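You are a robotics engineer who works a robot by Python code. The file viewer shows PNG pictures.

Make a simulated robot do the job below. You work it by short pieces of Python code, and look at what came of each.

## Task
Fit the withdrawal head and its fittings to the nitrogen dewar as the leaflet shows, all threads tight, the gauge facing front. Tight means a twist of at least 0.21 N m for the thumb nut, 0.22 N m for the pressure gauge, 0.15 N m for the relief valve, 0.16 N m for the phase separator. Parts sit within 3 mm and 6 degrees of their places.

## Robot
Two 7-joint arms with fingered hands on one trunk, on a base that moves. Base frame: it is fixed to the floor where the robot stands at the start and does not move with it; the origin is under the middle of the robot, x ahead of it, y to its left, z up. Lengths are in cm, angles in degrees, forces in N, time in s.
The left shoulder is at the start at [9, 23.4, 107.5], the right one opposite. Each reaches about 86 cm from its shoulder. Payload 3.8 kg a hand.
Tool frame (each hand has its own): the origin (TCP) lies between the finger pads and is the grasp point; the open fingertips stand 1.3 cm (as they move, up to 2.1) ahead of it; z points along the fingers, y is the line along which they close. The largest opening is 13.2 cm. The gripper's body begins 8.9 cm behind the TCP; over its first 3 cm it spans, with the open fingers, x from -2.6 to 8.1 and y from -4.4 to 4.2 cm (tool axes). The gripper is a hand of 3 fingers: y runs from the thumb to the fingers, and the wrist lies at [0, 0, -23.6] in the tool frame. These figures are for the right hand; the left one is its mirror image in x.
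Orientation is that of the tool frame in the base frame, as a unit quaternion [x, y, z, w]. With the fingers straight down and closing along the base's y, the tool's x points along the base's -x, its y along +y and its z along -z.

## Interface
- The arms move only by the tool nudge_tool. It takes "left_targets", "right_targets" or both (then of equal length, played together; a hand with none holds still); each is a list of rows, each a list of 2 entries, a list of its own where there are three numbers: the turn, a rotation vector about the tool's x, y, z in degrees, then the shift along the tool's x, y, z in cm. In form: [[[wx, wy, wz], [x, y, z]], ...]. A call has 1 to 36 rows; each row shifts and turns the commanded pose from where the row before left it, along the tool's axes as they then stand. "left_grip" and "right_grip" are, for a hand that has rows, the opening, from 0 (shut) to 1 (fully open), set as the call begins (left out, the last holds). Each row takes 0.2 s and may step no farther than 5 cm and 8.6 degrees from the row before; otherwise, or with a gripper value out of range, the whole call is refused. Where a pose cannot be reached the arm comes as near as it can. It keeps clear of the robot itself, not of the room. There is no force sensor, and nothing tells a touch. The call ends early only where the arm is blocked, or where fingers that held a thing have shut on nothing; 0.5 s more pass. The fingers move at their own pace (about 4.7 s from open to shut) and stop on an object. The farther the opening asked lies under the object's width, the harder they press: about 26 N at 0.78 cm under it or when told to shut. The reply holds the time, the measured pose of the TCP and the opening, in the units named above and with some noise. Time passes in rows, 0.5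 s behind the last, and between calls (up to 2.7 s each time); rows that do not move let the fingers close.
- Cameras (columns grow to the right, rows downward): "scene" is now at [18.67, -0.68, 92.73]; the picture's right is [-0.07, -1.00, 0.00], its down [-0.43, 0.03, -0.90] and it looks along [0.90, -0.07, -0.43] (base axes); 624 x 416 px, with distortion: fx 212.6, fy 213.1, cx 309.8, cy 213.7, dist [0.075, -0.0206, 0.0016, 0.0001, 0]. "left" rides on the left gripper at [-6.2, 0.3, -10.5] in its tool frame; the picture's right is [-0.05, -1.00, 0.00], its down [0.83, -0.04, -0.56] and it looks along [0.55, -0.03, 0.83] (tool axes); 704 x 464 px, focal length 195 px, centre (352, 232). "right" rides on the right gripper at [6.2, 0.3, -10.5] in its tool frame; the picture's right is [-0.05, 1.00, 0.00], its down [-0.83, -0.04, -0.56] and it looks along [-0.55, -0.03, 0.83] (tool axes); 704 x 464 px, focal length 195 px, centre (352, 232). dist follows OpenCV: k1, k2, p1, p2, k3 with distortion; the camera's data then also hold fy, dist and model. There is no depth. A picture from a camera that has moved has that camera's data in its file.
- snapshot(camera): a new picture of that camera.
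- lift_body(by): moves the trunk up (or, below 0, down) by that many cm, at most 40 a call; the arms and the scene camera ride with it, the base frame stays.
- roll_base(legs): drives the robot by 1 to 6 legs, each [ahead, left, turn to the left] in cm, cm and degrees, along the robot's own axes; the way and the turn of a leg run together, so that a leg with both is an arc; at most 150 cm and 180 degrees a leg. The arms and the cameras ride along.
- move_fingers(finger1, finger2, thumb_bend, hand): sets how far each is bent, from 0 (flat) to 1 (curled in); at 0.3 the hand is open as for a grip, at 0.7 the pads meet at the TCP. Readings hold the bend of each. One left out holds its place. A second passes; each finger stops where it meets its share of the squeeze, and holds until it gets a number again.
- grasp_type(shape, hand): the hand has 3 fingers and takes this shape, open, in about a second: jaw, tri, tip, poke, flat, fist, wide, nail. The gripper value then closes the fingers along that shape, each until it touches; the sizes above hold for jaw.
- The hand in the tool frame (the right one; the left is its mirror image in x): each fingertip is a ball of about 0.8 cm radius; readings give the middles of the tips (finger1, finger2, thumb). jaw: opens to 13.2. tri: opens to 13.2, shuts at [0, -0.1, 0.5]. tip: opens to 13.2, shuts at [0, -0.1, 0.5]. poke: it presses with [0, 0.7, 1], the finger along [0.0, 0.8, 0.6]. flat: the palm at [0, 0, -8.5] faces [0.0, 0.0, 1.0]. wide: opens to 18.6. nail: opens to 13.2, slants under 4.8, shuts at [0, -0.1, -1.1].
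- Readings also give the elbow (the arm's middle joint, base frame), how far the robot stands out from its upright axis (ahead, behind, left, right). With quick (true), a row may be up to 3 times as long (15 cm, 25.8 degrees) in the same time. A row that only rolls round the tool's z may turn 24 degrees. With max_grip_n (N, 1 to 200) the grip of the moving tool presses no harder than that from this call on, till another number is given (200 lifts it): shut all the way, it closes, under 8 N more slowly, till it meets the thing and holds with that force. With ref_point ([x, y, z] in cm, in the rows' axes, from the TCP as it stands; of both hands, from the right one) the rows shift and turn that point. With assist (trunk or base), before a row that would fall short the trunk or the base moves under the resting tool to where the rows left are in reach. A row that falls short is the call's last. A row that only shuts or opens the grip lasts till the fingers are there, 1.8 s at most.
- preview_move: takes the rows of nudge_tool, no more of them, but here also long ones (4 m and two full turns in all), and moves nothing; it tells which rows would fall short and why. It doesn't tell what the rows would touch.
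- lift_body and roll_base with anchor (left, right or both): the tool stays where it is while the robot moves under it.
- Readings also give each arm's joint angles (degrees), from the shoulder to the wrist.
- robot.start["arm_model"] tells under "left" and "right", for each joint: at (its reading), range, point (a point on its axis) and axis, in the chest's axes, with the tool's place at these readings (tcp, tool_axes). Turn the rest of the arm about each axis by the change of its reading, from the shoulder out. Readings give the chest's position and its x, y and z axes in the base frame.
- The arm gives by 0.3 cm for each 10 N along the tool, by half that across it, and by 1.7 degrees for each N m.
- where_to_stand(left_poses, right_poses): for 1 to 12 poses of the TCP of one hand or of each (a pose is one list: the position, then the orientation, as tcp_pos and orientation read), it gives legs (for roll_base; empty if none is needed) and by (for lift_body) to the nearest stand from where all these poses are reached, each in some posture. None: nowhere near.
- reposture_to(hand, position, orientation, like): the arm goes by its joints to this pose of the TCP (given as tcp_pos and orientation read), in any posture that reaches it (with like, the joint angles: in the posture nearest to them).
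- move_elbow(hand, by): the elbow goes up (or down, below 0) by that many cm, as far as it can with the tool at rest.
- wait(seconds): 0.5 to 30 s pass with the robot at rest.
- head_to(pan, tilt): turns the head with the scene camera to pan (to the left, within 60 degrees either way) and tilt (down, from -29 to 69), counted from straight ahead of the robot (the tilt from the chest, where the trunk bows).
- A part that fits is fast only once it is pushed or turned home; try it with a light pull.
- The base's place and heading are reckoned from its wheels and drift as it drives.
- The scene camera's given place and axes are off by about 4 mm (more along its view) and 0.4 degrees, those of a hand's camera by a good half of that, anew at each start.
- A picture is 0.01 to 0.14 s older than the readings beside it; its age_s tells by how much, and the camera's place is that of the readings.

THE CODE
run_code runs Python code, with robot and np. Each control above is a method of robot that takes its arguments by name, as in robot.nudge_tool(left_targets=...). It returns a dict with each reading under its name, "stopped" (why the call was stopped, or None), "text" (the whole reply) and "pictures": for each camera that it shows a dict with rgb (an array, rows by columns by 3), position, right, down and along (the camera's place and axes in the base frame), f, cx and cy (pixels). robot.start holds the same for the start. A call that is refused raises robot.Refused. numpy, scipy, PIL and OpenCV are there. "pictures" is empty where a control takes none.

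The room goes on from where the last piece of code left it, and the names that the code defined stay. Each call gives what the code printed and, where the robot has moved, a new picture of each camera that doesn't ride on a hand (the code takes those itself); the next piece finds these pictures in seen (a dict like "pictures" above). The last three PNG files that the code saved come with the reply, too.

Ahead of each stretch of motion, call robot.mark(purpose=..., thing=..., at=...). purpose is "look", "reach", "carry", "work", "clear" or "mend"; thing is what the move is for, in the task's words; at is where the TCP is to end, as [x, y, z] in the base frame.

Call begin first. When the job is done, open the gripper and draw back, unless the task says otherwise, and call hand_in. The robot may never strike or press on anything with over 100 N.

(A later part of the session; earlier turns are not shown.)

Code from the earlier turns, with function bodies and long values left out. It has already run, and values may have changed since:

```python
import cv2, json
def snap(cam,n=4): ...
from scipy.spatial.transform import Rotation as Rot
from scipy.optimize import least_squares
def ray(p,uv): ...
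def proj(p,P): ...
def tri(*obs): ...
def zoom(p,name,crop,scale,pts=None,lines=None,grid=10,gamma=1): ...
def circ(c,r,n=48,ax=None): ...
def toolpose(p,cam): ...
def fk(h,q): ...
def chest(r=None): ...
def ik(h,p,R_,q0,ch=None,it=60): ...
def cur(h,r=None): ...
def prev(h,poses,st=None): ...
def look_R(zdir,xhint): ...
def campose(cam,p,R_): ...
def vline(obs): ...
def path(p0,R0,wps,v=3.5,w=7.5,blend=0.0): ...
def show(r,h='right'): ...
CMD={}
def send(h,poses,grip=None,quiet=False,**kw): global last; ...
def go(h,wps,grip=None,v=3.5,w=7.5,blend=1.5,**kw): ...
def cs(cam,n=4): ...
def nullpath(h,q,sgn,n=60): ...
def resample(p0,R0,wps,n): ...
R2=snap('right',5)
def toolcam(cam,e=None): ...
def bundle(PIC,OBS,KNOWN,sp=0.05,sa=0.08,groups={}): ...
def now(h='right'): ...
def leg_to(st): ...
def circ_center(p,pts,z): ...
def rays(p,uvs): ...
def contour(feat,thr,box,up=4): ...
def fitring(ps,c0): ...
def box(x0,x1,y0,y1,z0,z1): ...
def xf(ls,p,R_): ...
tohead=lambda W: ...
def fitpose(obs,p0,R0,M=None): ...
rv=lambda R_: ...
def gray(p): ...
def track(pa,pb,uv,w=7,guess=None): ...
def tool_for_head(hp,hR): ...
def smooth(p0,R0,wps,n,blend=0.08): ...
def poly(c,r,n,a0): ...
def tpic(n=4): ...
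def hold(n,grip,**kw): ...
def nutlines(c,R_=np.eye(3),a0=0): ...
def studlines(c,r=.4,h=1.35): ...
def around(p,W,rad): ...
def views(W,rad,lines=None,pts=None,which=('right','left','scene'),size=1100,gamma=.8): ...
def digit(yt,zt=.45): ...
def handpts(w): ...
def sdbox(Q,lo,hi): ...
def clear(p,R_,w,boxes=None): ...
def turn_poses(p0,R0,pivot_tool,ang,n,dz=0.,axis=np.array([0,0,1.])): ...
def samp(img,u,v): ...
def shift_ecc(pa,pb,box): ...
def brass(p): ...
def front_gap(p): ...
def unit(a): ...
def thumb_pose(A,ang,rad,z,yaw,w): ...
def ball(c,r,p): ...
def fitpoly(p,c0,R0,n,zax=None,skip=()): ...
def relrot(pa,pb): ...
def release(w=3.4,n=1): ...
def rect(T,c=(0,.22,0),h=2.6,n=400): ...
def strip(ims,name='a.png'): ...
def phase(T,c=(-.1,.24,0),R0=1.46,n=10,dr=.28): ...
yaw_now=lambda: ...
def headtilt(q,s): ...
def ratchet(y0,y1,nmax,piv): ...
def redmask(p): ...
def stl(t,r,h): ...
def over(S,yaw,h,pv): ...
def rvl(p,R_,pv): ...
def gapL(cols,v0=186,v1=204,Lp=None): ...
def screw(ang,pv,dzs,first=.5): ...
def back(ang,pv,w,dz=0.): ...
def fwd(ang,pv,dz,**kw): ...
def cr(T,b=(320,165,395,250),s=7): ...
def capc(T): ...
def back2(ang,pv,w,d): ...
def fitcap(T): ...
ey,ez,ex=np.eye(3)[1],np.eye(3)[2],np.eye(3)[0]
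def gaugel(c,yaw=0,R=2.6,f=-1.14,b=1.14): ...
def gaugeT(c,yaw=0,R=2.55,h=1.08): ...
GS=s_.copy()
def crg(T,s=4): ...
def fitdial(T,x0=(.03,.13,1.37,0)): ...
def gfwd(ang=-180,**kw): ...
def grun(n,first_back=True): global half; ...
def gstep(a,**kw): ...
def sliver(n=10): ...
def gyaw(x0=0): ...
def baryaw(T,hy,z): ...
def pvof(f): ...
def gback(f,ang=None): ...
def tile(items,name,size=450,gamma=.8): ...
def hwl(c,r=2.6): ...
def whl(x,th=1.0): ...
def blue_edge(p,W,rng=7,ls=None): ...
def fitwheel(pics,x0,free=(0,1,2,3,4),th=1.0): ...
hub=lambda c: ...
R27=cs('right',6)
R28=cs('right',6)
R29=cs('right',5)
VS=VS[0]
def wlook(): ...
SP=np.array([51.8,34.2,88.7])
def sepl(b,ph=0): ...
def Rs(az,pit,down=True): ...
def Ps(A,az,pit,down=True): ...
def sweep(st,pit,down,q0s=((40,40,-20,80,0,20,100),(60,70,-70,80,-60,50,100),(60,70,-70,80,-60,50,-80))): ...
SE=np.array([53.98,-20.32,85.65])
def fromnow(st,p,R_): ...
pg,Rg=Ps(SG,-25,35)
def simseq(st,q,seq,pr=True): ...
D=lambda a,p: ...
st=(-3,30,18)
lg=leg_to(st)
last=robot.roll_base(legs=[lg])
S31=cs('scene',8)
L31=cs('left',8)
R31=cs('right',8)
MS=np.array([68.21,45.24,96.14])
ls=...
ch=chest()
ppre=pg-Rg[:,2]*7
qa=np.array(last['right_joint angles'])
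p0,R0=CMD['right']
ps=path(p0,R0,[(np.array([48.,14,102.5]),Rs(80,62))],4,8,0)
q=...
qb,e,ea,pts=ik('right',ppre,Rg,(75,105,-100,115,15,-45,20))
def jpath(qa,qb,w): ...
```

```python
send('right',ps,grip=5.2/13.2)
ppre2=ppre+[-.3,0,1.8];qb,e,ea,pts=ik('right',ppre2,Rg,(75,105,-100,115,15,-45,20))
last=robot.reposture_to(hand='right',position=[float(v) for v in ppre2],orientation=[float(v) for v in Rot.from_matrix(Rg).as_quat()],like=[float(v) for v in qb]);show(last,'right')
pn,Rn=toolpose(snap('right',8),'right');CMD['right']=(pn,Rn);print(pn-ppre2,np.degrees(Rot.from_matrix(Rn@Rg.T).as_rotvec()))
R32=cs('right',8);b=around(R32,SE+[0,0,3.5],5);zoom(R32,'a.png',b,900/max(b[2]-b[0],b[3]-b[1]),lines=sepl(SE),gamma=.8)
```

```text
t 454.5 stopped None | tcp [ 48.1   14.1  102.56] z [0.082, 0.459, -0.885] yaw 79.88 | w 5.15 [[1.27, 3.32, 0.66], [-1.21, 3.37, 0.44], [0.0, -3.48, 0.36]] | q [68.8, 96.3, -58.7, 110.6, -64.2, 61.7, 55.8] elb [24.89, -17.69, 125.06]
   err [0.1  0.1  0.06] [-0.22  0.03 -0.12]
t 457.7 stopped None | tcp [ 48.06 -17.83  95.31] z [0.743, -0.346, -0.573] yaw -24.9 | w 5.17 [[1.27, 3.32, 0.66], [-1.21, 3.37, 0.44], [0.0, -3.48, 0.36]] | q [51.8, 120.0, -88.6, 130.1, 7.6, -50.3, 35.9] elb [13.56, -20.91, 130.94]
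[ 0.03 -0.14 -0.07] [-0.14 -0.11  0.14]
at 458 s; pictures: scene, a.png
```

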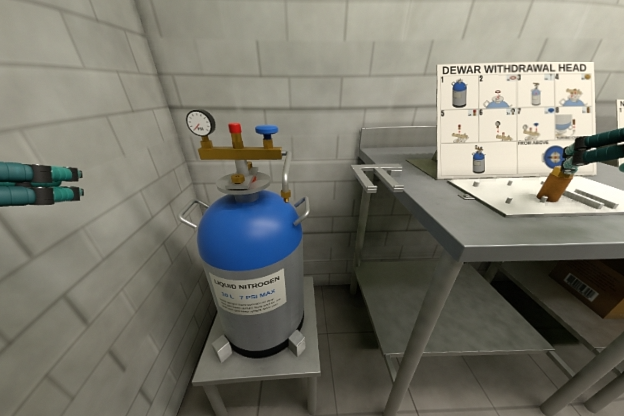

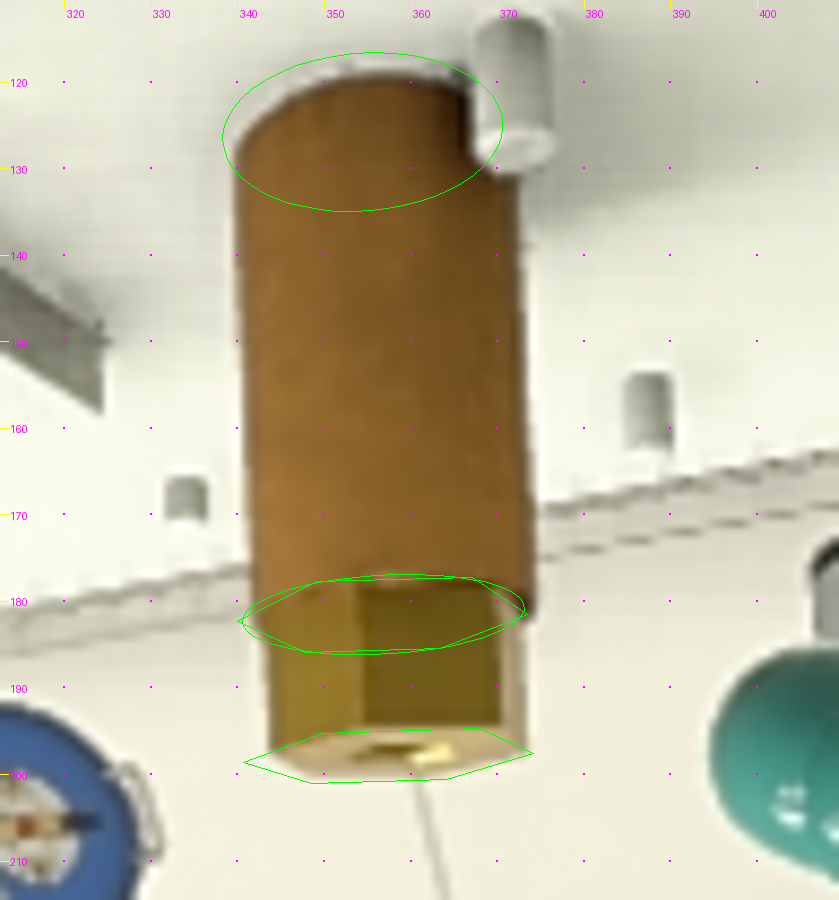

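```python
S32=cs('scene',8)
def cyl_edges(p,b,a,R,hs=np.linspace(1.5,4.9,9),rng=.6):
    """sub-pixel silhouette points of the brown body"""
    im=np.asarray(p['rgb'],'float32');s=cv2.GaussianBlur((im[...,0]-im[...,2])/(im.sum(2)+10),(0,0),.5);g=cv2.GaussianBlur(np.log(im.mean(2)+10),(0,0),.5);o=np.array(p['position'],float);out=[]
    teal=((im[...,1]>im[...,0]*1.15)).astype('float32')
    for h in hs:
        c=b+a*h;n=np.cross(c-o,a);n/=np.linalg.norm(n)
        for sg in (1,-1):
            t=np.arange(R-rng,R+rng,.01);uv=proj(p,c+sg*np.outer(t,n)).astype('float32');rm=lambda I:cv2.remap(I,uv[:,:1],uv[:,1:],cv2.INTER_CUBIC)[:,0]
            v=rm(s)
            if v[:10].mean()<.2 or v[-10:].mean()>.12 or rm(teal).mean()>.1: continue
            k0=np.gradient(v).argmin();G=np.abs(np.convolve(np.gradient(rm(g)),np.ones(7),'same'))*np.exp(-((np.arange(len(t))-k0)/25.)**2);out.append((uv[G.argmax()],sg))
    return out
def cylres(p,ed,b,a,R):
    r=[]
    for uv,sg in ed:
        o,d=ray(p,uv);n=np.cross(d,a);n/=np.linalg.norm(n);r.append((o-b)@n-sg*R)
    return np.array(r)
for nm,p in (('R32',R32),('S32',S32),('S31',S31),('R27',R27),('R29',R29),('R28',R28),('R2',R2)):
    ed=cyl_edges(p,SE,ez,1.52);r=cylres(p,ed,SE,ez,1.5);sg=np.array([s for _,s in ed]);n=np.cross(SE-np.array(p['position']),ez);n/=np.linalg.norm(n)
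    if (sg>0).any() and (sg<0).any(): a,b=np.median(r[sg>0]),np.median(r[sg<0]);print(nm,len(ed),'n',n.round(2),'off',round((a+b)/2,2),'R',round(1.5+(a-b)/2,3),'dist',np.linalg.norm((SE-p['position'])[:2]).round(1))
seqw=[(pg,Rg),(pg+[0,0,5],Rg),(np.array([48,8,93.]),Rs(0,35)),(np.array([48,26,86.]),Rs(15,35))]+[D(a,35) for a in range(20,101,20)]+[D(a,45) for a in range(80,-81,-20)]+[D(a,45) for a in range(-60,101,20)]+[D(a,45) for a in range(80,-81,-20)]
print(prev('right',seqw))
```

```text
R32 18 n [-0.41 -0.91  0.  ] off -0.12 R 1.554 dist 18.5
S32 18 n [-0.81 -0.59  0.  ] off -0.08 R 1.53 dist 65.6
S31 18 n [-0.81 -0.59  0.  ] off -0.08 R 1.539 dist 65.6
R27 18 n [ 0.83  0.55 -0.  ] off -0.08 R 1.547 dist 15.8
R28 12 n [ 0.83  0.56 -0.  ] off -0.03 R 1.563 dist 16.0
every row is in reach
right fingertips at the last pose, as now bent (base frame): [[55.1, 35.5, 85.4], [55.4, 33.9, 87.1], [48.4, 33.6, 86.3]]
at 458 s; pictures: scene
```

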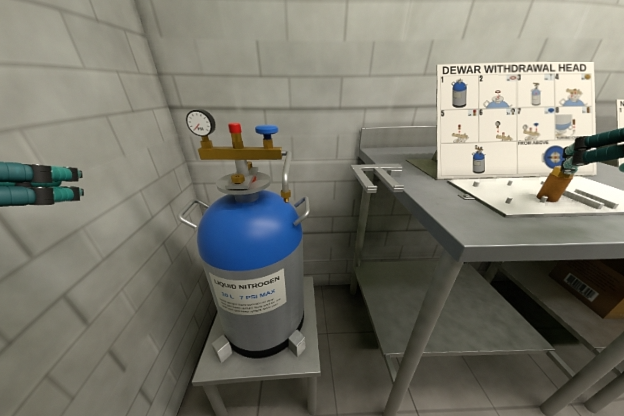

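```python
SE=SE+.12*np.array([.41,.91,0]);SG=SE+[0,0,3.55];pg,Rg=Ps(SG,-25,35)
go('right',[(pg-Rg[:,2]*3.5,Rg),(pg,Rg)],v=2.2,blend=.6,grip=4.6/13.2)
pn,Rn=toolpose(snap('right',8),'right');T33=tpic(6)
def fitsep(T,b,a):
    """axis in the tool frame from the two body edges (R=1.55)"""
    b=np.array(b,float);a=np.array(a,float)
    for rng in (.6,.3):
        ed=cyl_edges(T,b,a,1.55,np.linspace(.6,5.0,30),rng);u=np.cross(ey,a);u/=np.linalg.norm(u);c=b+a*3.55
        def mk(x): aa=a+np.radians(x[2])*u+np.radians(x[3])*ey;aa/=np.linalg.norm(aa);return c+x[0]*u+x[1]*ey-aa*3.55,aa
        s=least_squares(lambda x:cylres(T,ed,*mk(x),1.55),np.zeros(4),loss='cauchy',f_scale=.02);b,a=mk(s.x)
    return b,a,len(ed),np.median(np.abs(s.fun)).round(3)
def sepT(b,a,ph=0):
    u=np.cross(ey,a);u/=np.linalg.norm(u);M=np.c_[u,np.cross(a,u),a];return [b+l@M.T for l in [circ([0,0,0],1.55),circ([0,0,5.35],1.55),poly([0,0,6.9],1.55,6,ph),circ([0,0,6.9],.58)]]
bT,aT=Rn.T@(SE-pn),Rn.T@ez;print(bT+aT*3.55,aT);b_,a_,n_,e_=fitsep(T33,bT,aT);print(b_+a_*3.55,a_,n_,e_)
zoom(T33,'a.png',(290,140,420,290),7,lines=sepT(bT,aT,-10),gamma=.8)
```

```text
t 459.1 stopped None | tcp [ 53.56 -19.96  89.39] z [0.742, -0.348, -0.574] yaw -25.2 | w 4.64 [[1.23, 3.17, 0.49], [-1.14, 3.13, 0.56], [0.03, -3.22, 0.35]] | q [49.9, 107.0, -89.1, 113.3, 5.2, -46.6, 38.1] elb [18.86, -20.7, 125.83]
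   err [-0.09  0.19 -0.07] [ 0.09 -0.04 -0.2 ]
[-0.12 -0.06  0.37] [-0.82  0.   -0.57]
[-0.08  0.01  0.31] [-0.82  0.   -0.58] 58 0.007
at 459 s; pictures: scene, a.png
```

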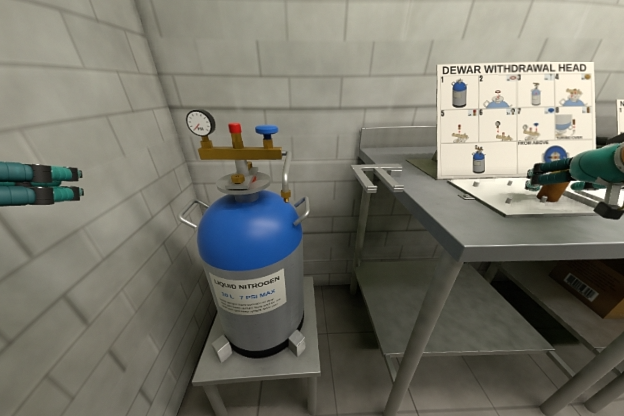

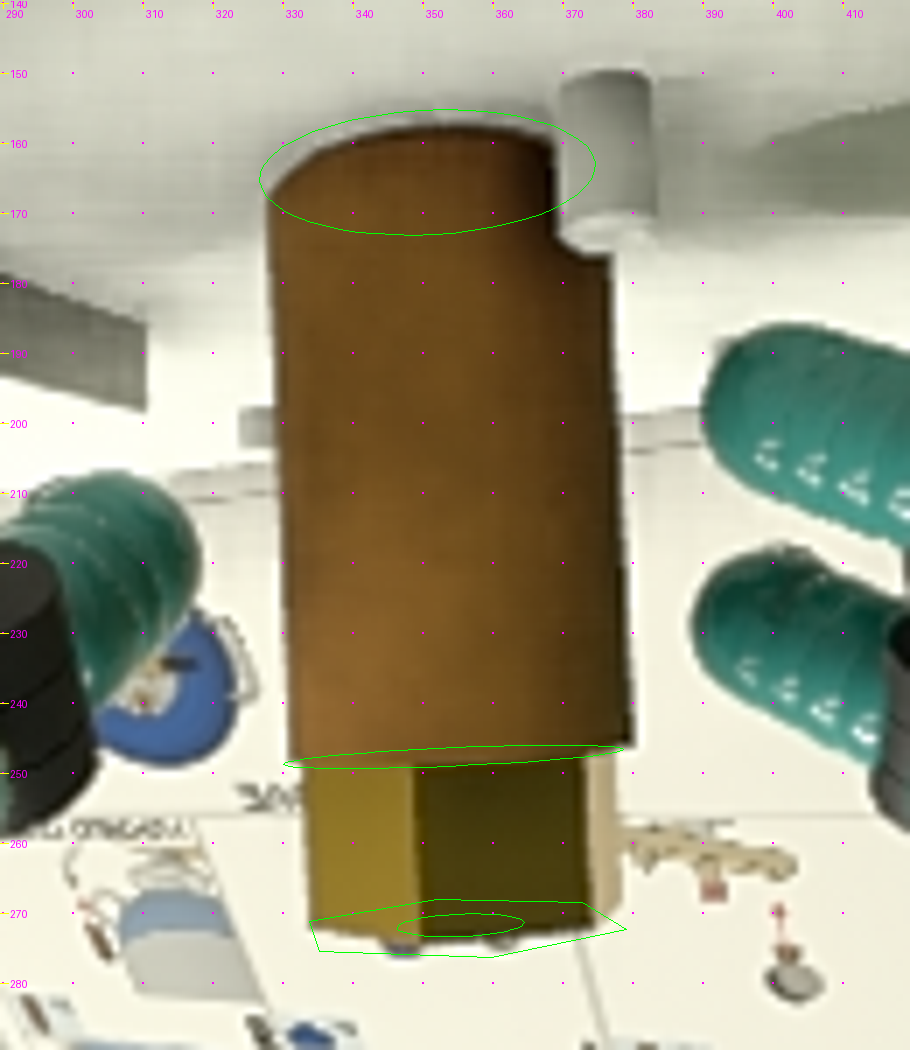

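```python
hold(1,0,max_grip_n=13)
if last['right_gripper_width']>3.05: hold(1,0)
T=tpic(5);b1,a1,n_,e_=fitsep(T,b_,a_);print(b1+a1*3.55,np.degrees(np.arctan2(-a1[2],-a1[0])),np.degrees(a1[1]),n_,e_)
p0,R0=CMD['right']
if 2.2<last['right_gripper_width']<3.1 and abs(np.degrees(np.arctan2(-a1[2],-a1[0]))-35)<6:
    robot.mark(purpose="carry",thing="phase separator",at=[51.5,34.3,86.3])
    go('right',[(p0+[0,0,4.5],R0)],v=1.8,blend=0)
T34=tpic(6);b2,a2,n_,e_=fitsep(T34,b1,a1);print(b2+a2*3.55,np.degrees(np.arctan2(-a2[2],-a2[0])),np.degrees(a2[1]),n_,e_)
zoom(T34,'a.png',(290,140,420,290),6,lines=sepT(b2,a2,15),gamma=.8)
L34=cs('left',10);S34=cs('scene',10);tile([(p,SP+[0,0,1],2.5,stl(SP+[0,0,1.2],.5,1.2)) for p in (L34,S34)],'b.png',700)
```

```text
t 460.8 stopped None | tcp [ 53.54 -19.96  89.44] z [0.741, -0.35, -0.573] yaw -25.25 | w 2.83 [[1.29, 1.95, 0.52], [-1.12, 1.91, 0.51], [-0.01, -2.31, 0.29]] | q [49.9, 107.1, -89.1, 113.4, 5.3, -46.7, 38.0] elb [18.86, -20.7, 125.83]
   err [-0.11  0.19 -0.02] [-0.01 -0.02 -0.25]
[-0.08 -0.1   0.31] 36.87716497891929 0.4151906179786072 34 0.006
t 462.1 stopped None | tcp [ 53.56 -20.1   94.03] z [0.741, -0.35, -0.573] yaw -25.25 | w 2.76 [[1.29, 1.95, 0.52], [-1.12, 1.91, 0.51], [-0.01, -2.31, 0.29]] | q [52.3, 113.3, -86.1, 117.2, 12.6, -45.0, 30.9] elb [16.46, -20.86, 128.63]
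   err [-0.09  0.05  0.07] [-0.01 -0.02 -0.25]
[-0.08 -0.09  0.31] 35.48137865607712 -0.12290050211574348 32 0.006
at 462 s; pictures: scene, a.png, b.png
```

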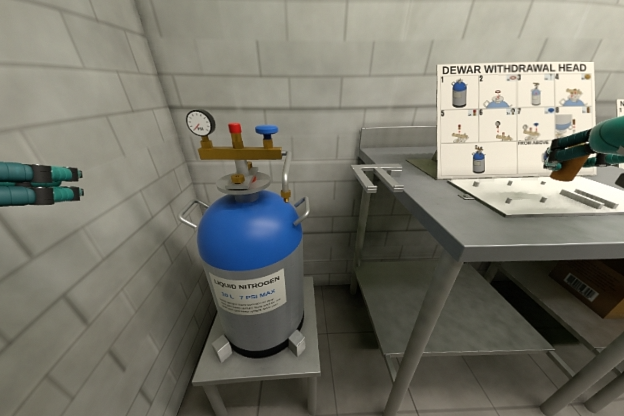

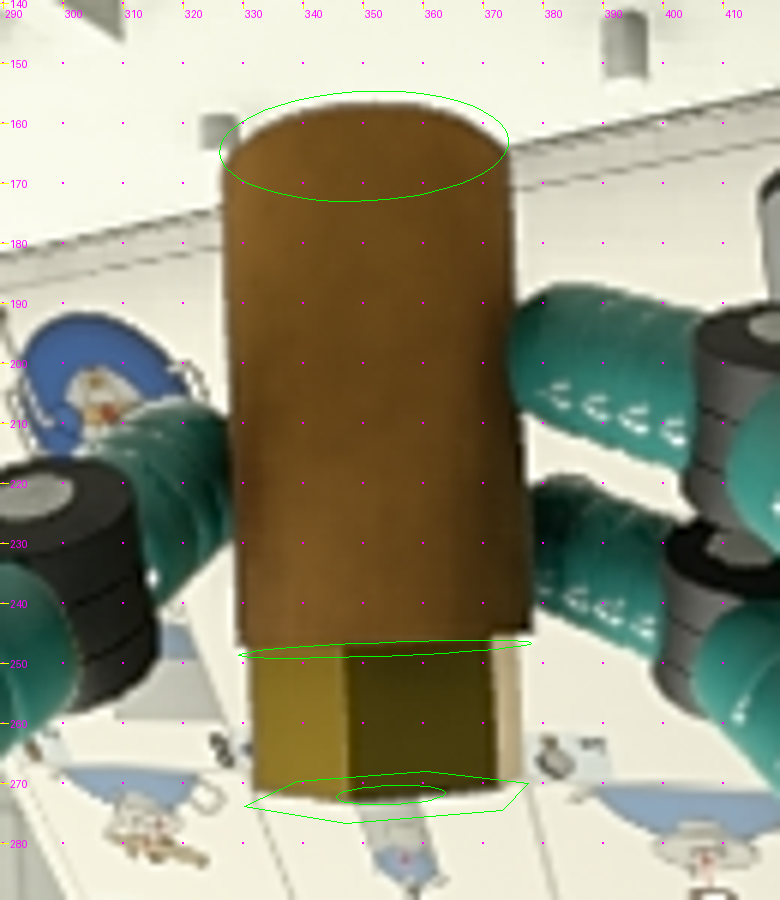

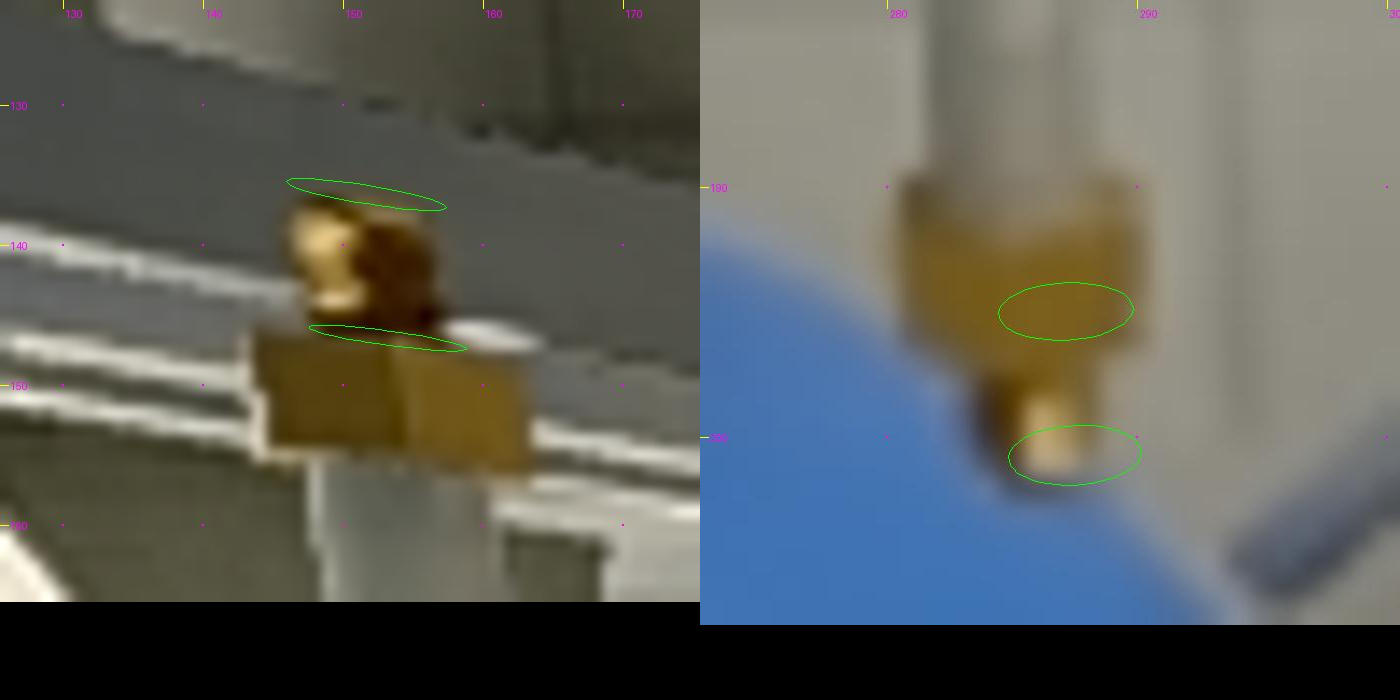

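```python
SP,e=tri((L34,(151.2,137.3)),(S34,(286.0,201.1)));sh,e2=tri((L34,(154.4,155.2)),(S34,(285.3,190.6)));print(SP,e,sh-SP,e2)
tv=b2+a2*6.72;print(tv)
def Pt(W,az,pit=35.3): R_=Rs(az,pit);return np.array(W)-R_@tv,R_
def segd(P,a,b): d=b-a;t=np.clip((P-a)@d/(d@d),0,1);return np.linalg.norm(P-a-np.outer(t,d),axis=1)
OB={'tip':(SP+[0,0,.4],SP+[0,0,1.2],.55),'hex':(SP+[0,0,1.7],SP+[0,0,1.8],1.2),'v':(SP+[0,0,2],SP+[0,0,5],.75),'h':(SP+[0,0,5],SP+[16,-.8,5],.75),'handle':(np.array([62,27.5,83.]),np.array([73,27,83.]),2.),'fork':(np.array([58,15,87.5]),np.array([73,15,87.5]),1.6),'lefthand':(np.array([44.5,62.5,96.3]),np.array([23.5,68.5,105.]),5.)}
def clr(p,R_,w):
    h=handpts(w);W=p+h[:,:3]@R_.T;c={k:(segd(W,a,b)-r-h[:,3]).min() for k,(a,b,r) in OB.items()};k=min(c,key=c.get);return k,round(float(c[k]),1)
p0,R0=CMD['right']
wps=[(np.array([49,-8,95.5]),Rs(-20,35)),(np.array([45.5,10,93.]),Rs(-20,35)),(np.array([44.5,29,86.]),Rs(-33,35)),Pt(SP+[-3.2,1.8,-1.6],-52),Pt(SP+[0,0,-1.4],-60),Pt(SP+[0,0,-.6],-60)]
ps=path(p0,R0,wps,3.6,7,.9);print(len(ps),prev('right',ps))
for p,R_ in ps[-10:]: print((p+R_@tv-SP).round(1),clr(p,R_,2.8))
print([(a,clr(*Ps(SP+[0,0,-2.2],a,35),3),clr(*Ps(SP+[0,0,-2.2],a,45),5)) for a in (-90,-80,-60,0,80,100,110,120)])
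```

```text
[51.53 34.48 88.83] [-0.36 -0.46 -0.06 -0.29] [0.07 0.   2.1 ] [-0.22 -0.26 -0.05 -0.19]
[-2.66 -0.1  -1.53]
20 every row is in reach
right fingertips at the last pose, as now bent (base frame): [[53.0, 36.2, 84.0], [53.6, 34.9, 86.0], [49.5, 33.5, 85.1]]
[ -6.1 -19.8   5.4] ('fork', 9.5)
[ -6.3 -16.6   4.2] ('fork', 10.0)
[ -6.4 -13.3   3. ] ('hex', 8.2)
[ -6.6 -10.    1.8] ('hex', 5.9)
[-6.6 -6.8  0.7] ('hex', 4.2)
[-5.9 -3.9 -0.2] ('tip', 3.0)
[-4.6 -1.2 -0.9] ('tip', 2.6)
[-3.   0.6 -1.4] ('tip', 3.0)
[-0.8  0.5 -1.3] ('lefthand', 1.0)
[-0.   0.  -0.6] ('lefthand', 0.9)
[(-90, ('lefthand', 0.9), ('h', 2.4)), (-80, ('lefthand', -0.5), ('tip', 2.4)), (-60, ('lefthand', 1.4), ('tip', 2.4)), (0, ('tip', 1.5), ('tip', 2.4)), (80, ('tip', 1.5), ('tip', 2.4)), (100, ('tip', 1.5), ('h', 2.4)), (110, ('tip', 1.5), ('h', 1.7)), (120, ('tip', 1.5), ('h', 1.0))]
at 462 s; pictures: scene
```

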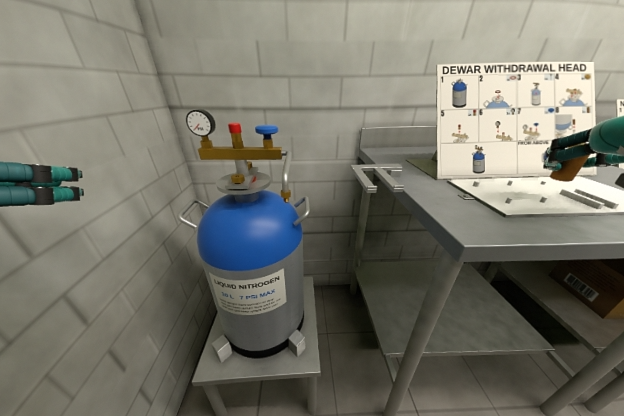

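```python
wps=wps[:3]+[Pt(SP+[-3.2,1.2,-1.6],-46),Pt(SP+[0,0,-1.4],-52),Pt(SP+[0,0,-.6],-52)]
ps=path(p0,R0,wps,3.6,7,.9);r=send('right',ps)
T35=tpic(6);b3,a3,n_,e_=fitsep(T35,b2,a2);print(b3+a3*3.55,np.degrees(np.arctan2(-a3[2],-a3[0])),np.degrees(a3[1]),n_,e_)
pn,Rn=toolpose(snap('right',8),'right');print(pn+Rn@(b3+a3*6.72)-SP)
V=views(SP+[0,0,-1.5],4.5,size=1100,lines=[pn+l@Rn.T for l in sepT(b3-a3*.18,a3,15)]+stl(SP+[0,0,1.1],.48,1.1))
```

```text
t 466.4 stopped None | tcp [51.35 34.84 85.2 ] z [0.501, -0.64, -0.583] yaw -52.05 | w 2.76 [[1.29, 1.95, 0.52], [-1.12, 1.91, 0.51], [-0.01, -2.31, 0.29]] | q [92.0, 10.0, -104.1, 59.5, 63.9, -102.5, 52.6] elb [34.27, 24.39, 113.71]
   err [-0.08  0.07  0.03] [ 0.4   0.06 -0.05]
[ 0.09 -0.07  0.07] 35.31706629912264 0.8627047707353538 29 0.013
[ 0.    0.48 -0.54]
at 466 s; pictures: scene, a.png, b.png, c.png
```

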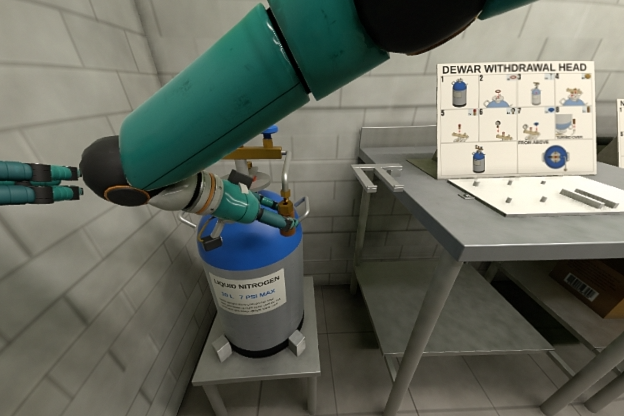

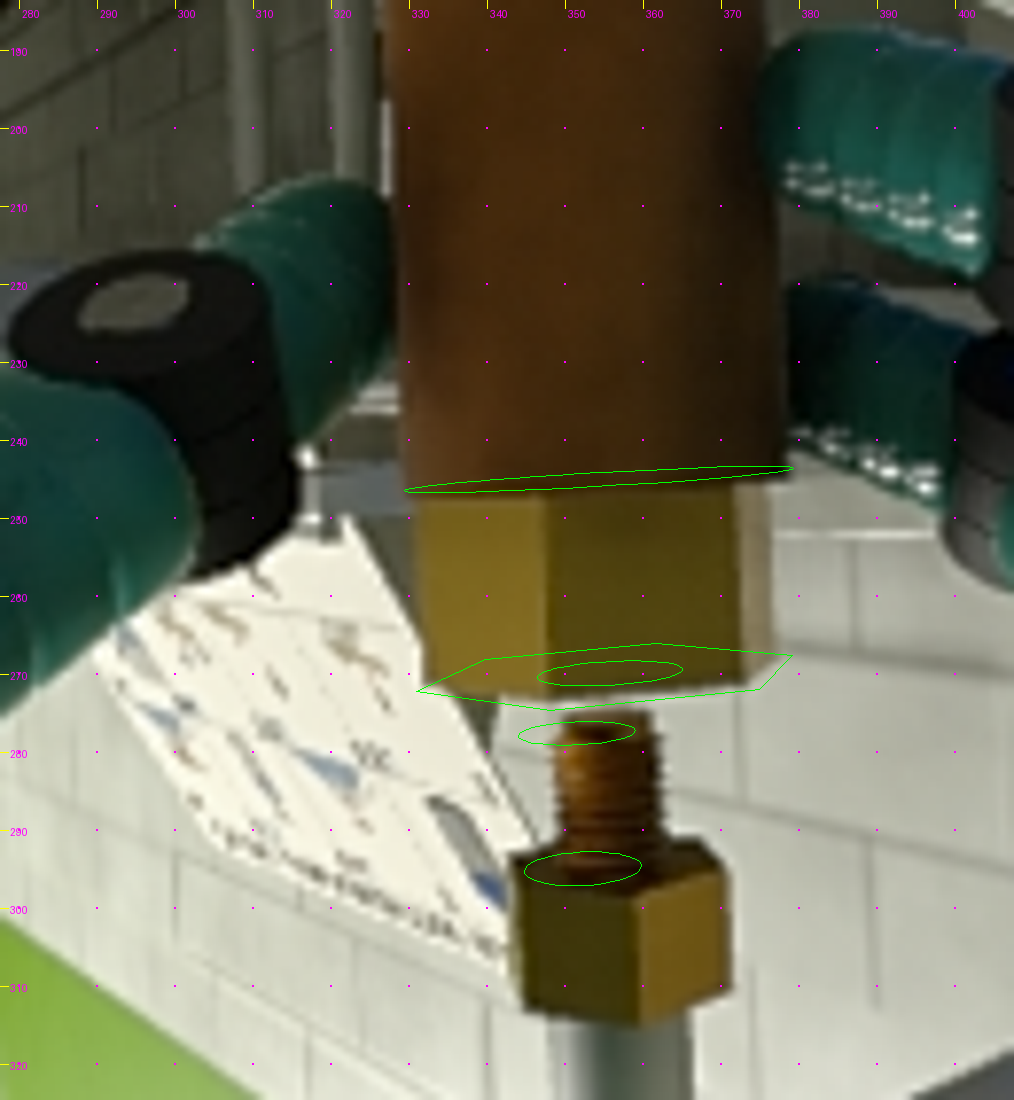

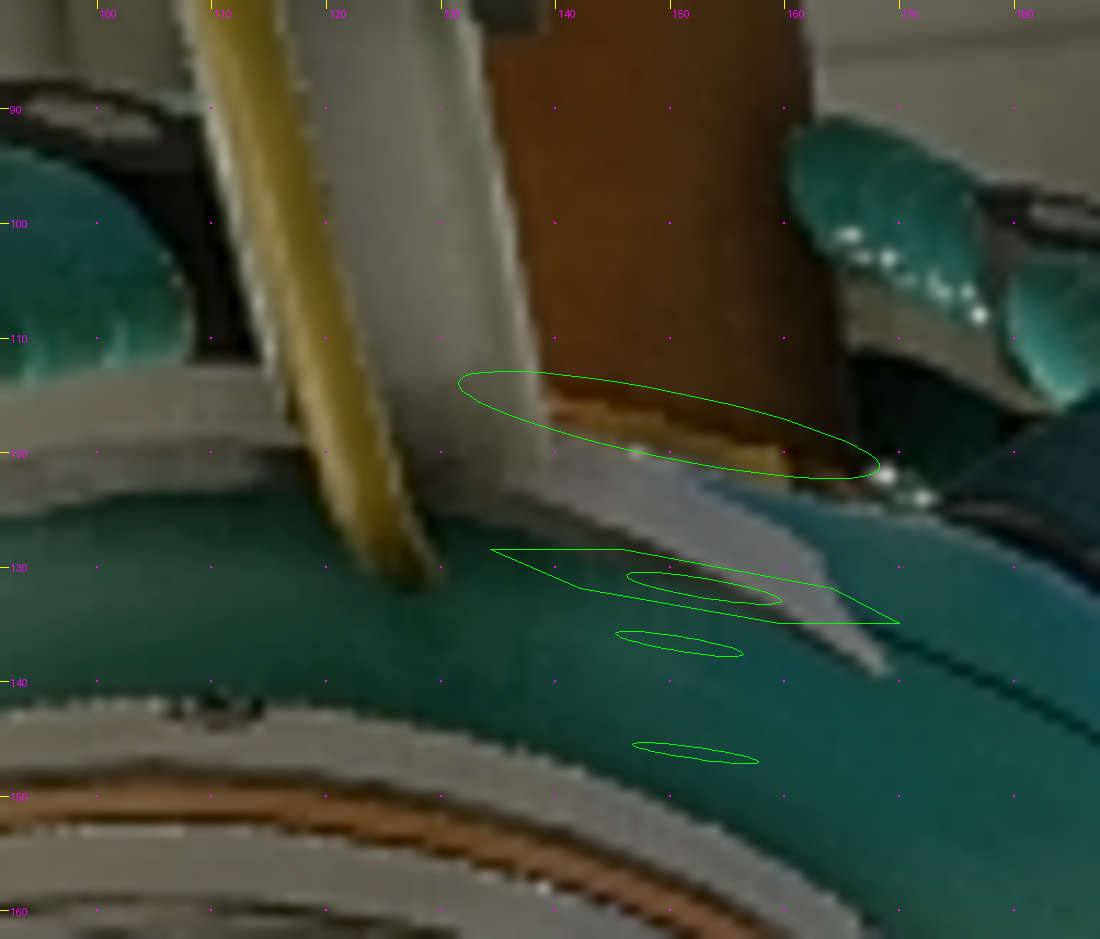

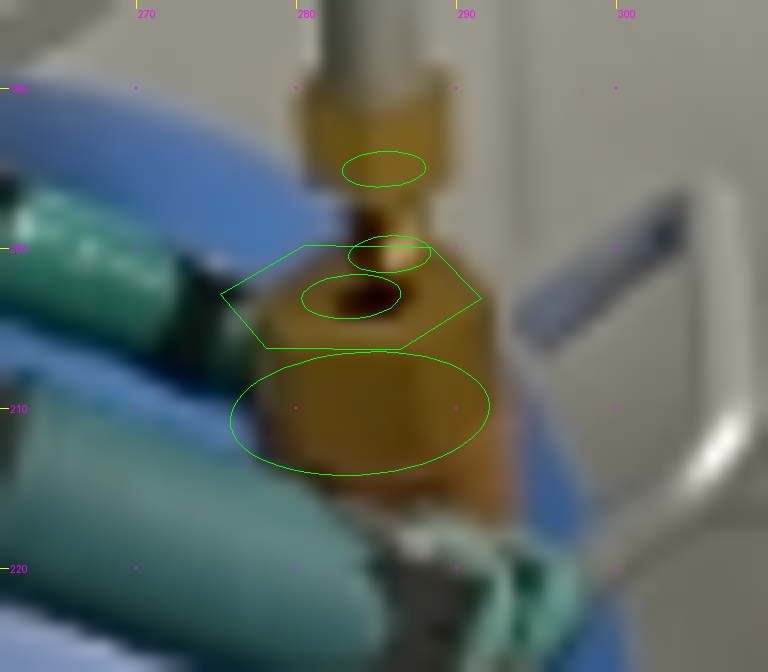

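```python
S35=cs('scene',20);R35=cs('right',10)
zoom(S35,'a.png',(273,187,299,213),36,gamma=.6,grid=2);zoom(R35,'b.png',(325,240,385,320),12,gamma=.7,grid=5)
s_,e=tri((R35,(355.3,275.9)),(S35,(285.9,200.7)));h_,e2=tri((R35,(354.7,270.3)),(S35,(285.0,203.1)));print(s_,h_,s_-h_,e,e2)
print(pn+Rn@tv)
```

```text
[51.76 34.52 88.71] [51.59 34.71 88.3 ] [ 0.17 -0.19  0.41] [-0.6  -0.81 -0.19 -0.3 ] [-0.66 -0.88 -0.2  -0.33]
[51.64 34.7  88.29]
at 466 s; pictures: a.png, b.png
```

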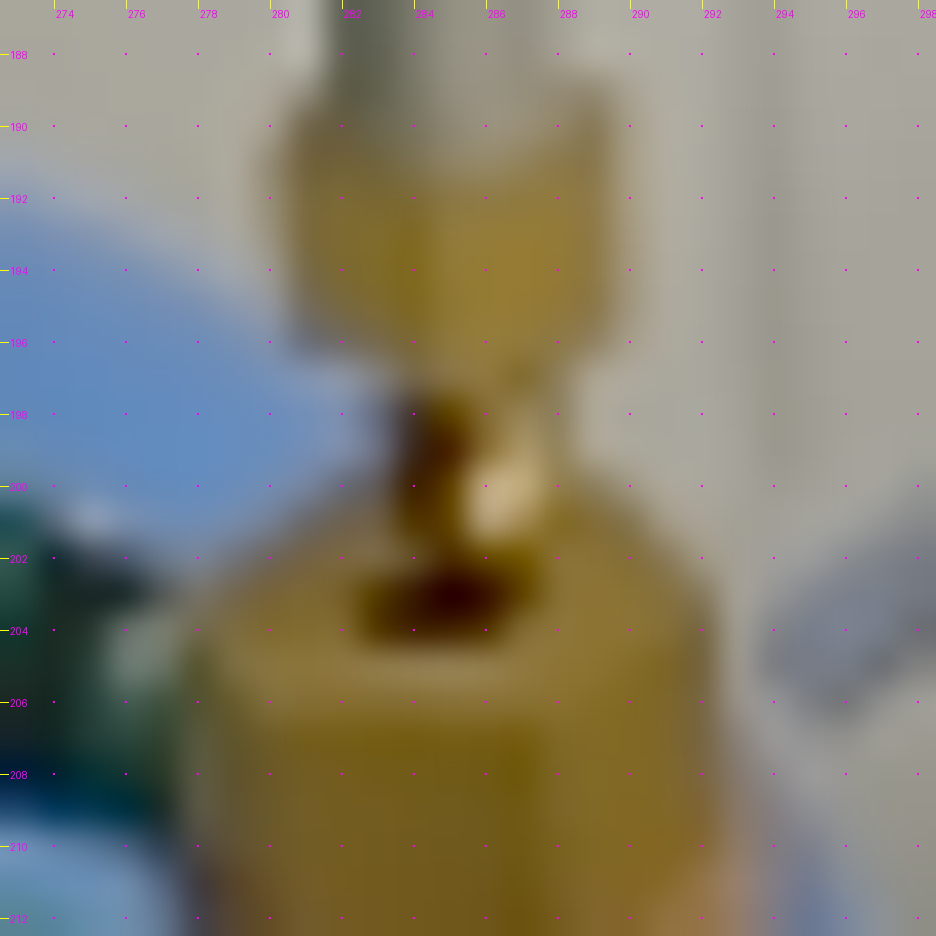

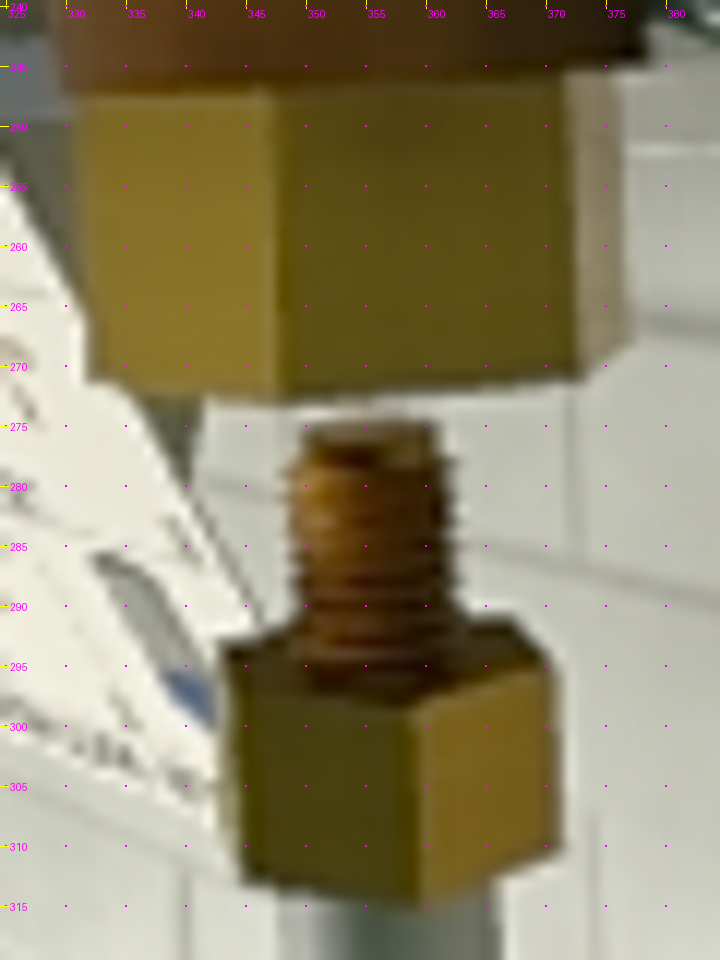

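```python
p0,R0=CMD['right'];d=np.array([.13,-.15,0])
r=send('right',[(p0+d+[0,0,z],R0) for z in (.15,.45,.72,.95)])
def slook(s=6):
    T=tpic(5);pn,Rn=toolpose(snap('right',6),'right');print('   mean err',pn-CMD['right'][0]);return T,cr(T,(310,150,400,320),s)
T36,im=slook();strip([cr(T35,(310,150,400,320),6),im]);zoom(cs('scene',10),'b.png',(266,182,306,222),18,gamma=.6,grid=5)
```

```text
t 467.8 stopped None | tcp [51.65 34.76 86.48] z [0.506, -0.638, -0.58] yaw -51.77 | w 2.74 [[1.29, 1.95, 0.52], [-1.12, 1.91, 0.51], [0.04, -2.28, 0.36]] | q [93.0, 11.3, -103.5, 61.4, 64.1, -103.4, 52.6] elb [34.55, 24.15, 114.11]
   err [0.09 0.14 0.36] [ 0.31 -0.12  0.23]
   mean err [0.1  0.25 0.29]
at 468 s; pictures: scene, a.png, b.png
```

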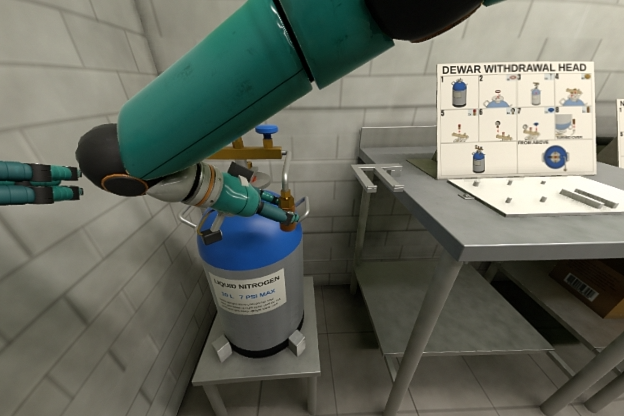

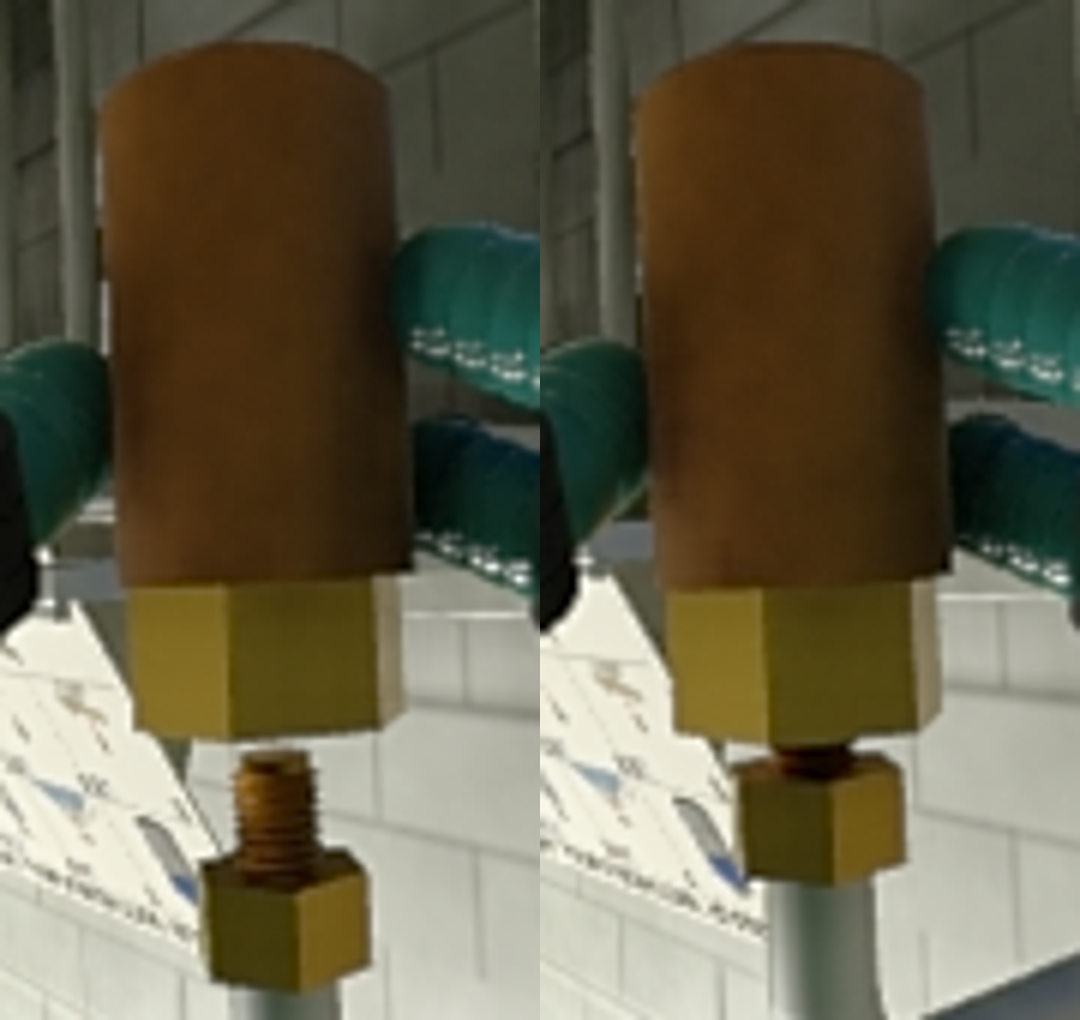

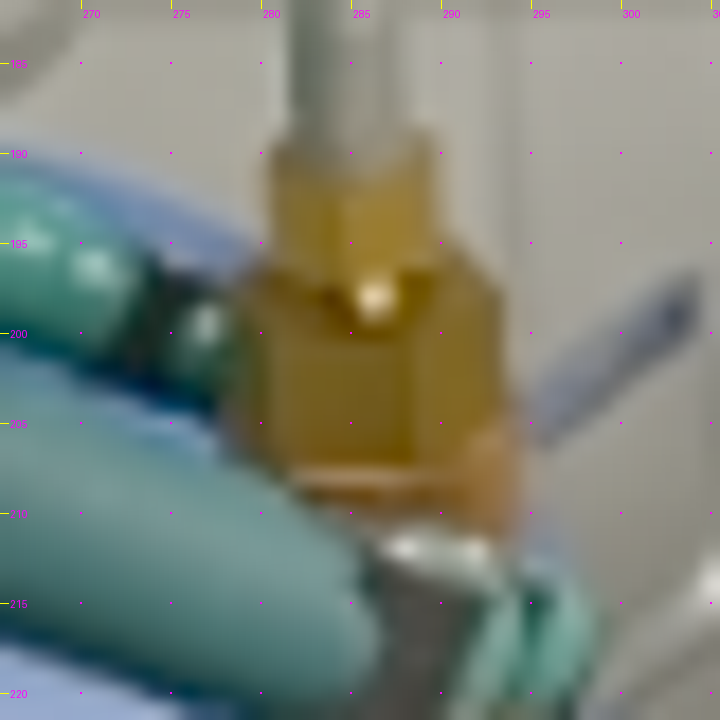

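```python
sv2=np.array([-.08,-.09,.31]);robot.mark(purpose="work",thing="phase separator",at=[51.7,34.4,86.8])
def ease(n): w=np.ones(n);w[0]=w[-1]=.5;return np.cumsum(w)/w.sum()
def arc(A0,A1,az0,az1,pit0,pit1,pv0,pv1,step):
    out=[]
    for u in ease(int(np.ceil(abs(az1-az0)/step))+1):
        R_=Rs(az0+(az1-az0)*u,pit0+(pit1-pit0)*u);out.append((A0+(A1-A0)*u-R_@(pv0+(pv1-pv0)*u),R_))
    return out
p0,R0=CMD['right'];A=p0+R0@sv2+[0,0,.33]
ps=[(p0+[0,0,.33],R0)]+arc(A,A+[0,0,.03],-52,40,35.3,35.3,sv2,sv2,11)
r=send('right',ps,quick=True)
T37,im2=slook();strip([im,im2]);V=views(SP+[0,0,-1.5],4.5,size=700,which=('scene','left'));strip([im,im2],'c.png')
```

```text
t 470.4 stopped None | tcp [51.49 34.43 86.55] z [0.623, 0.522, -0.583] yaw 39.79 | w 2.67 [[1.17, 2.14, 0.46], [-1.12, 1.91, 0.51], [0.01, -2.24, 0.44]] | q [99.8, 51.9, -127.3, 115.4, -6.5, -47.4, 38.8] elb [38.16, 3.13, 123.91]
   err [0.11 0.22 0.07] [-0.06  0.4  -0.21]
   mean err [ 0.02  0.07 -0.08]
at 470 s; pictures: scene, a.png, b.png, c.png
```

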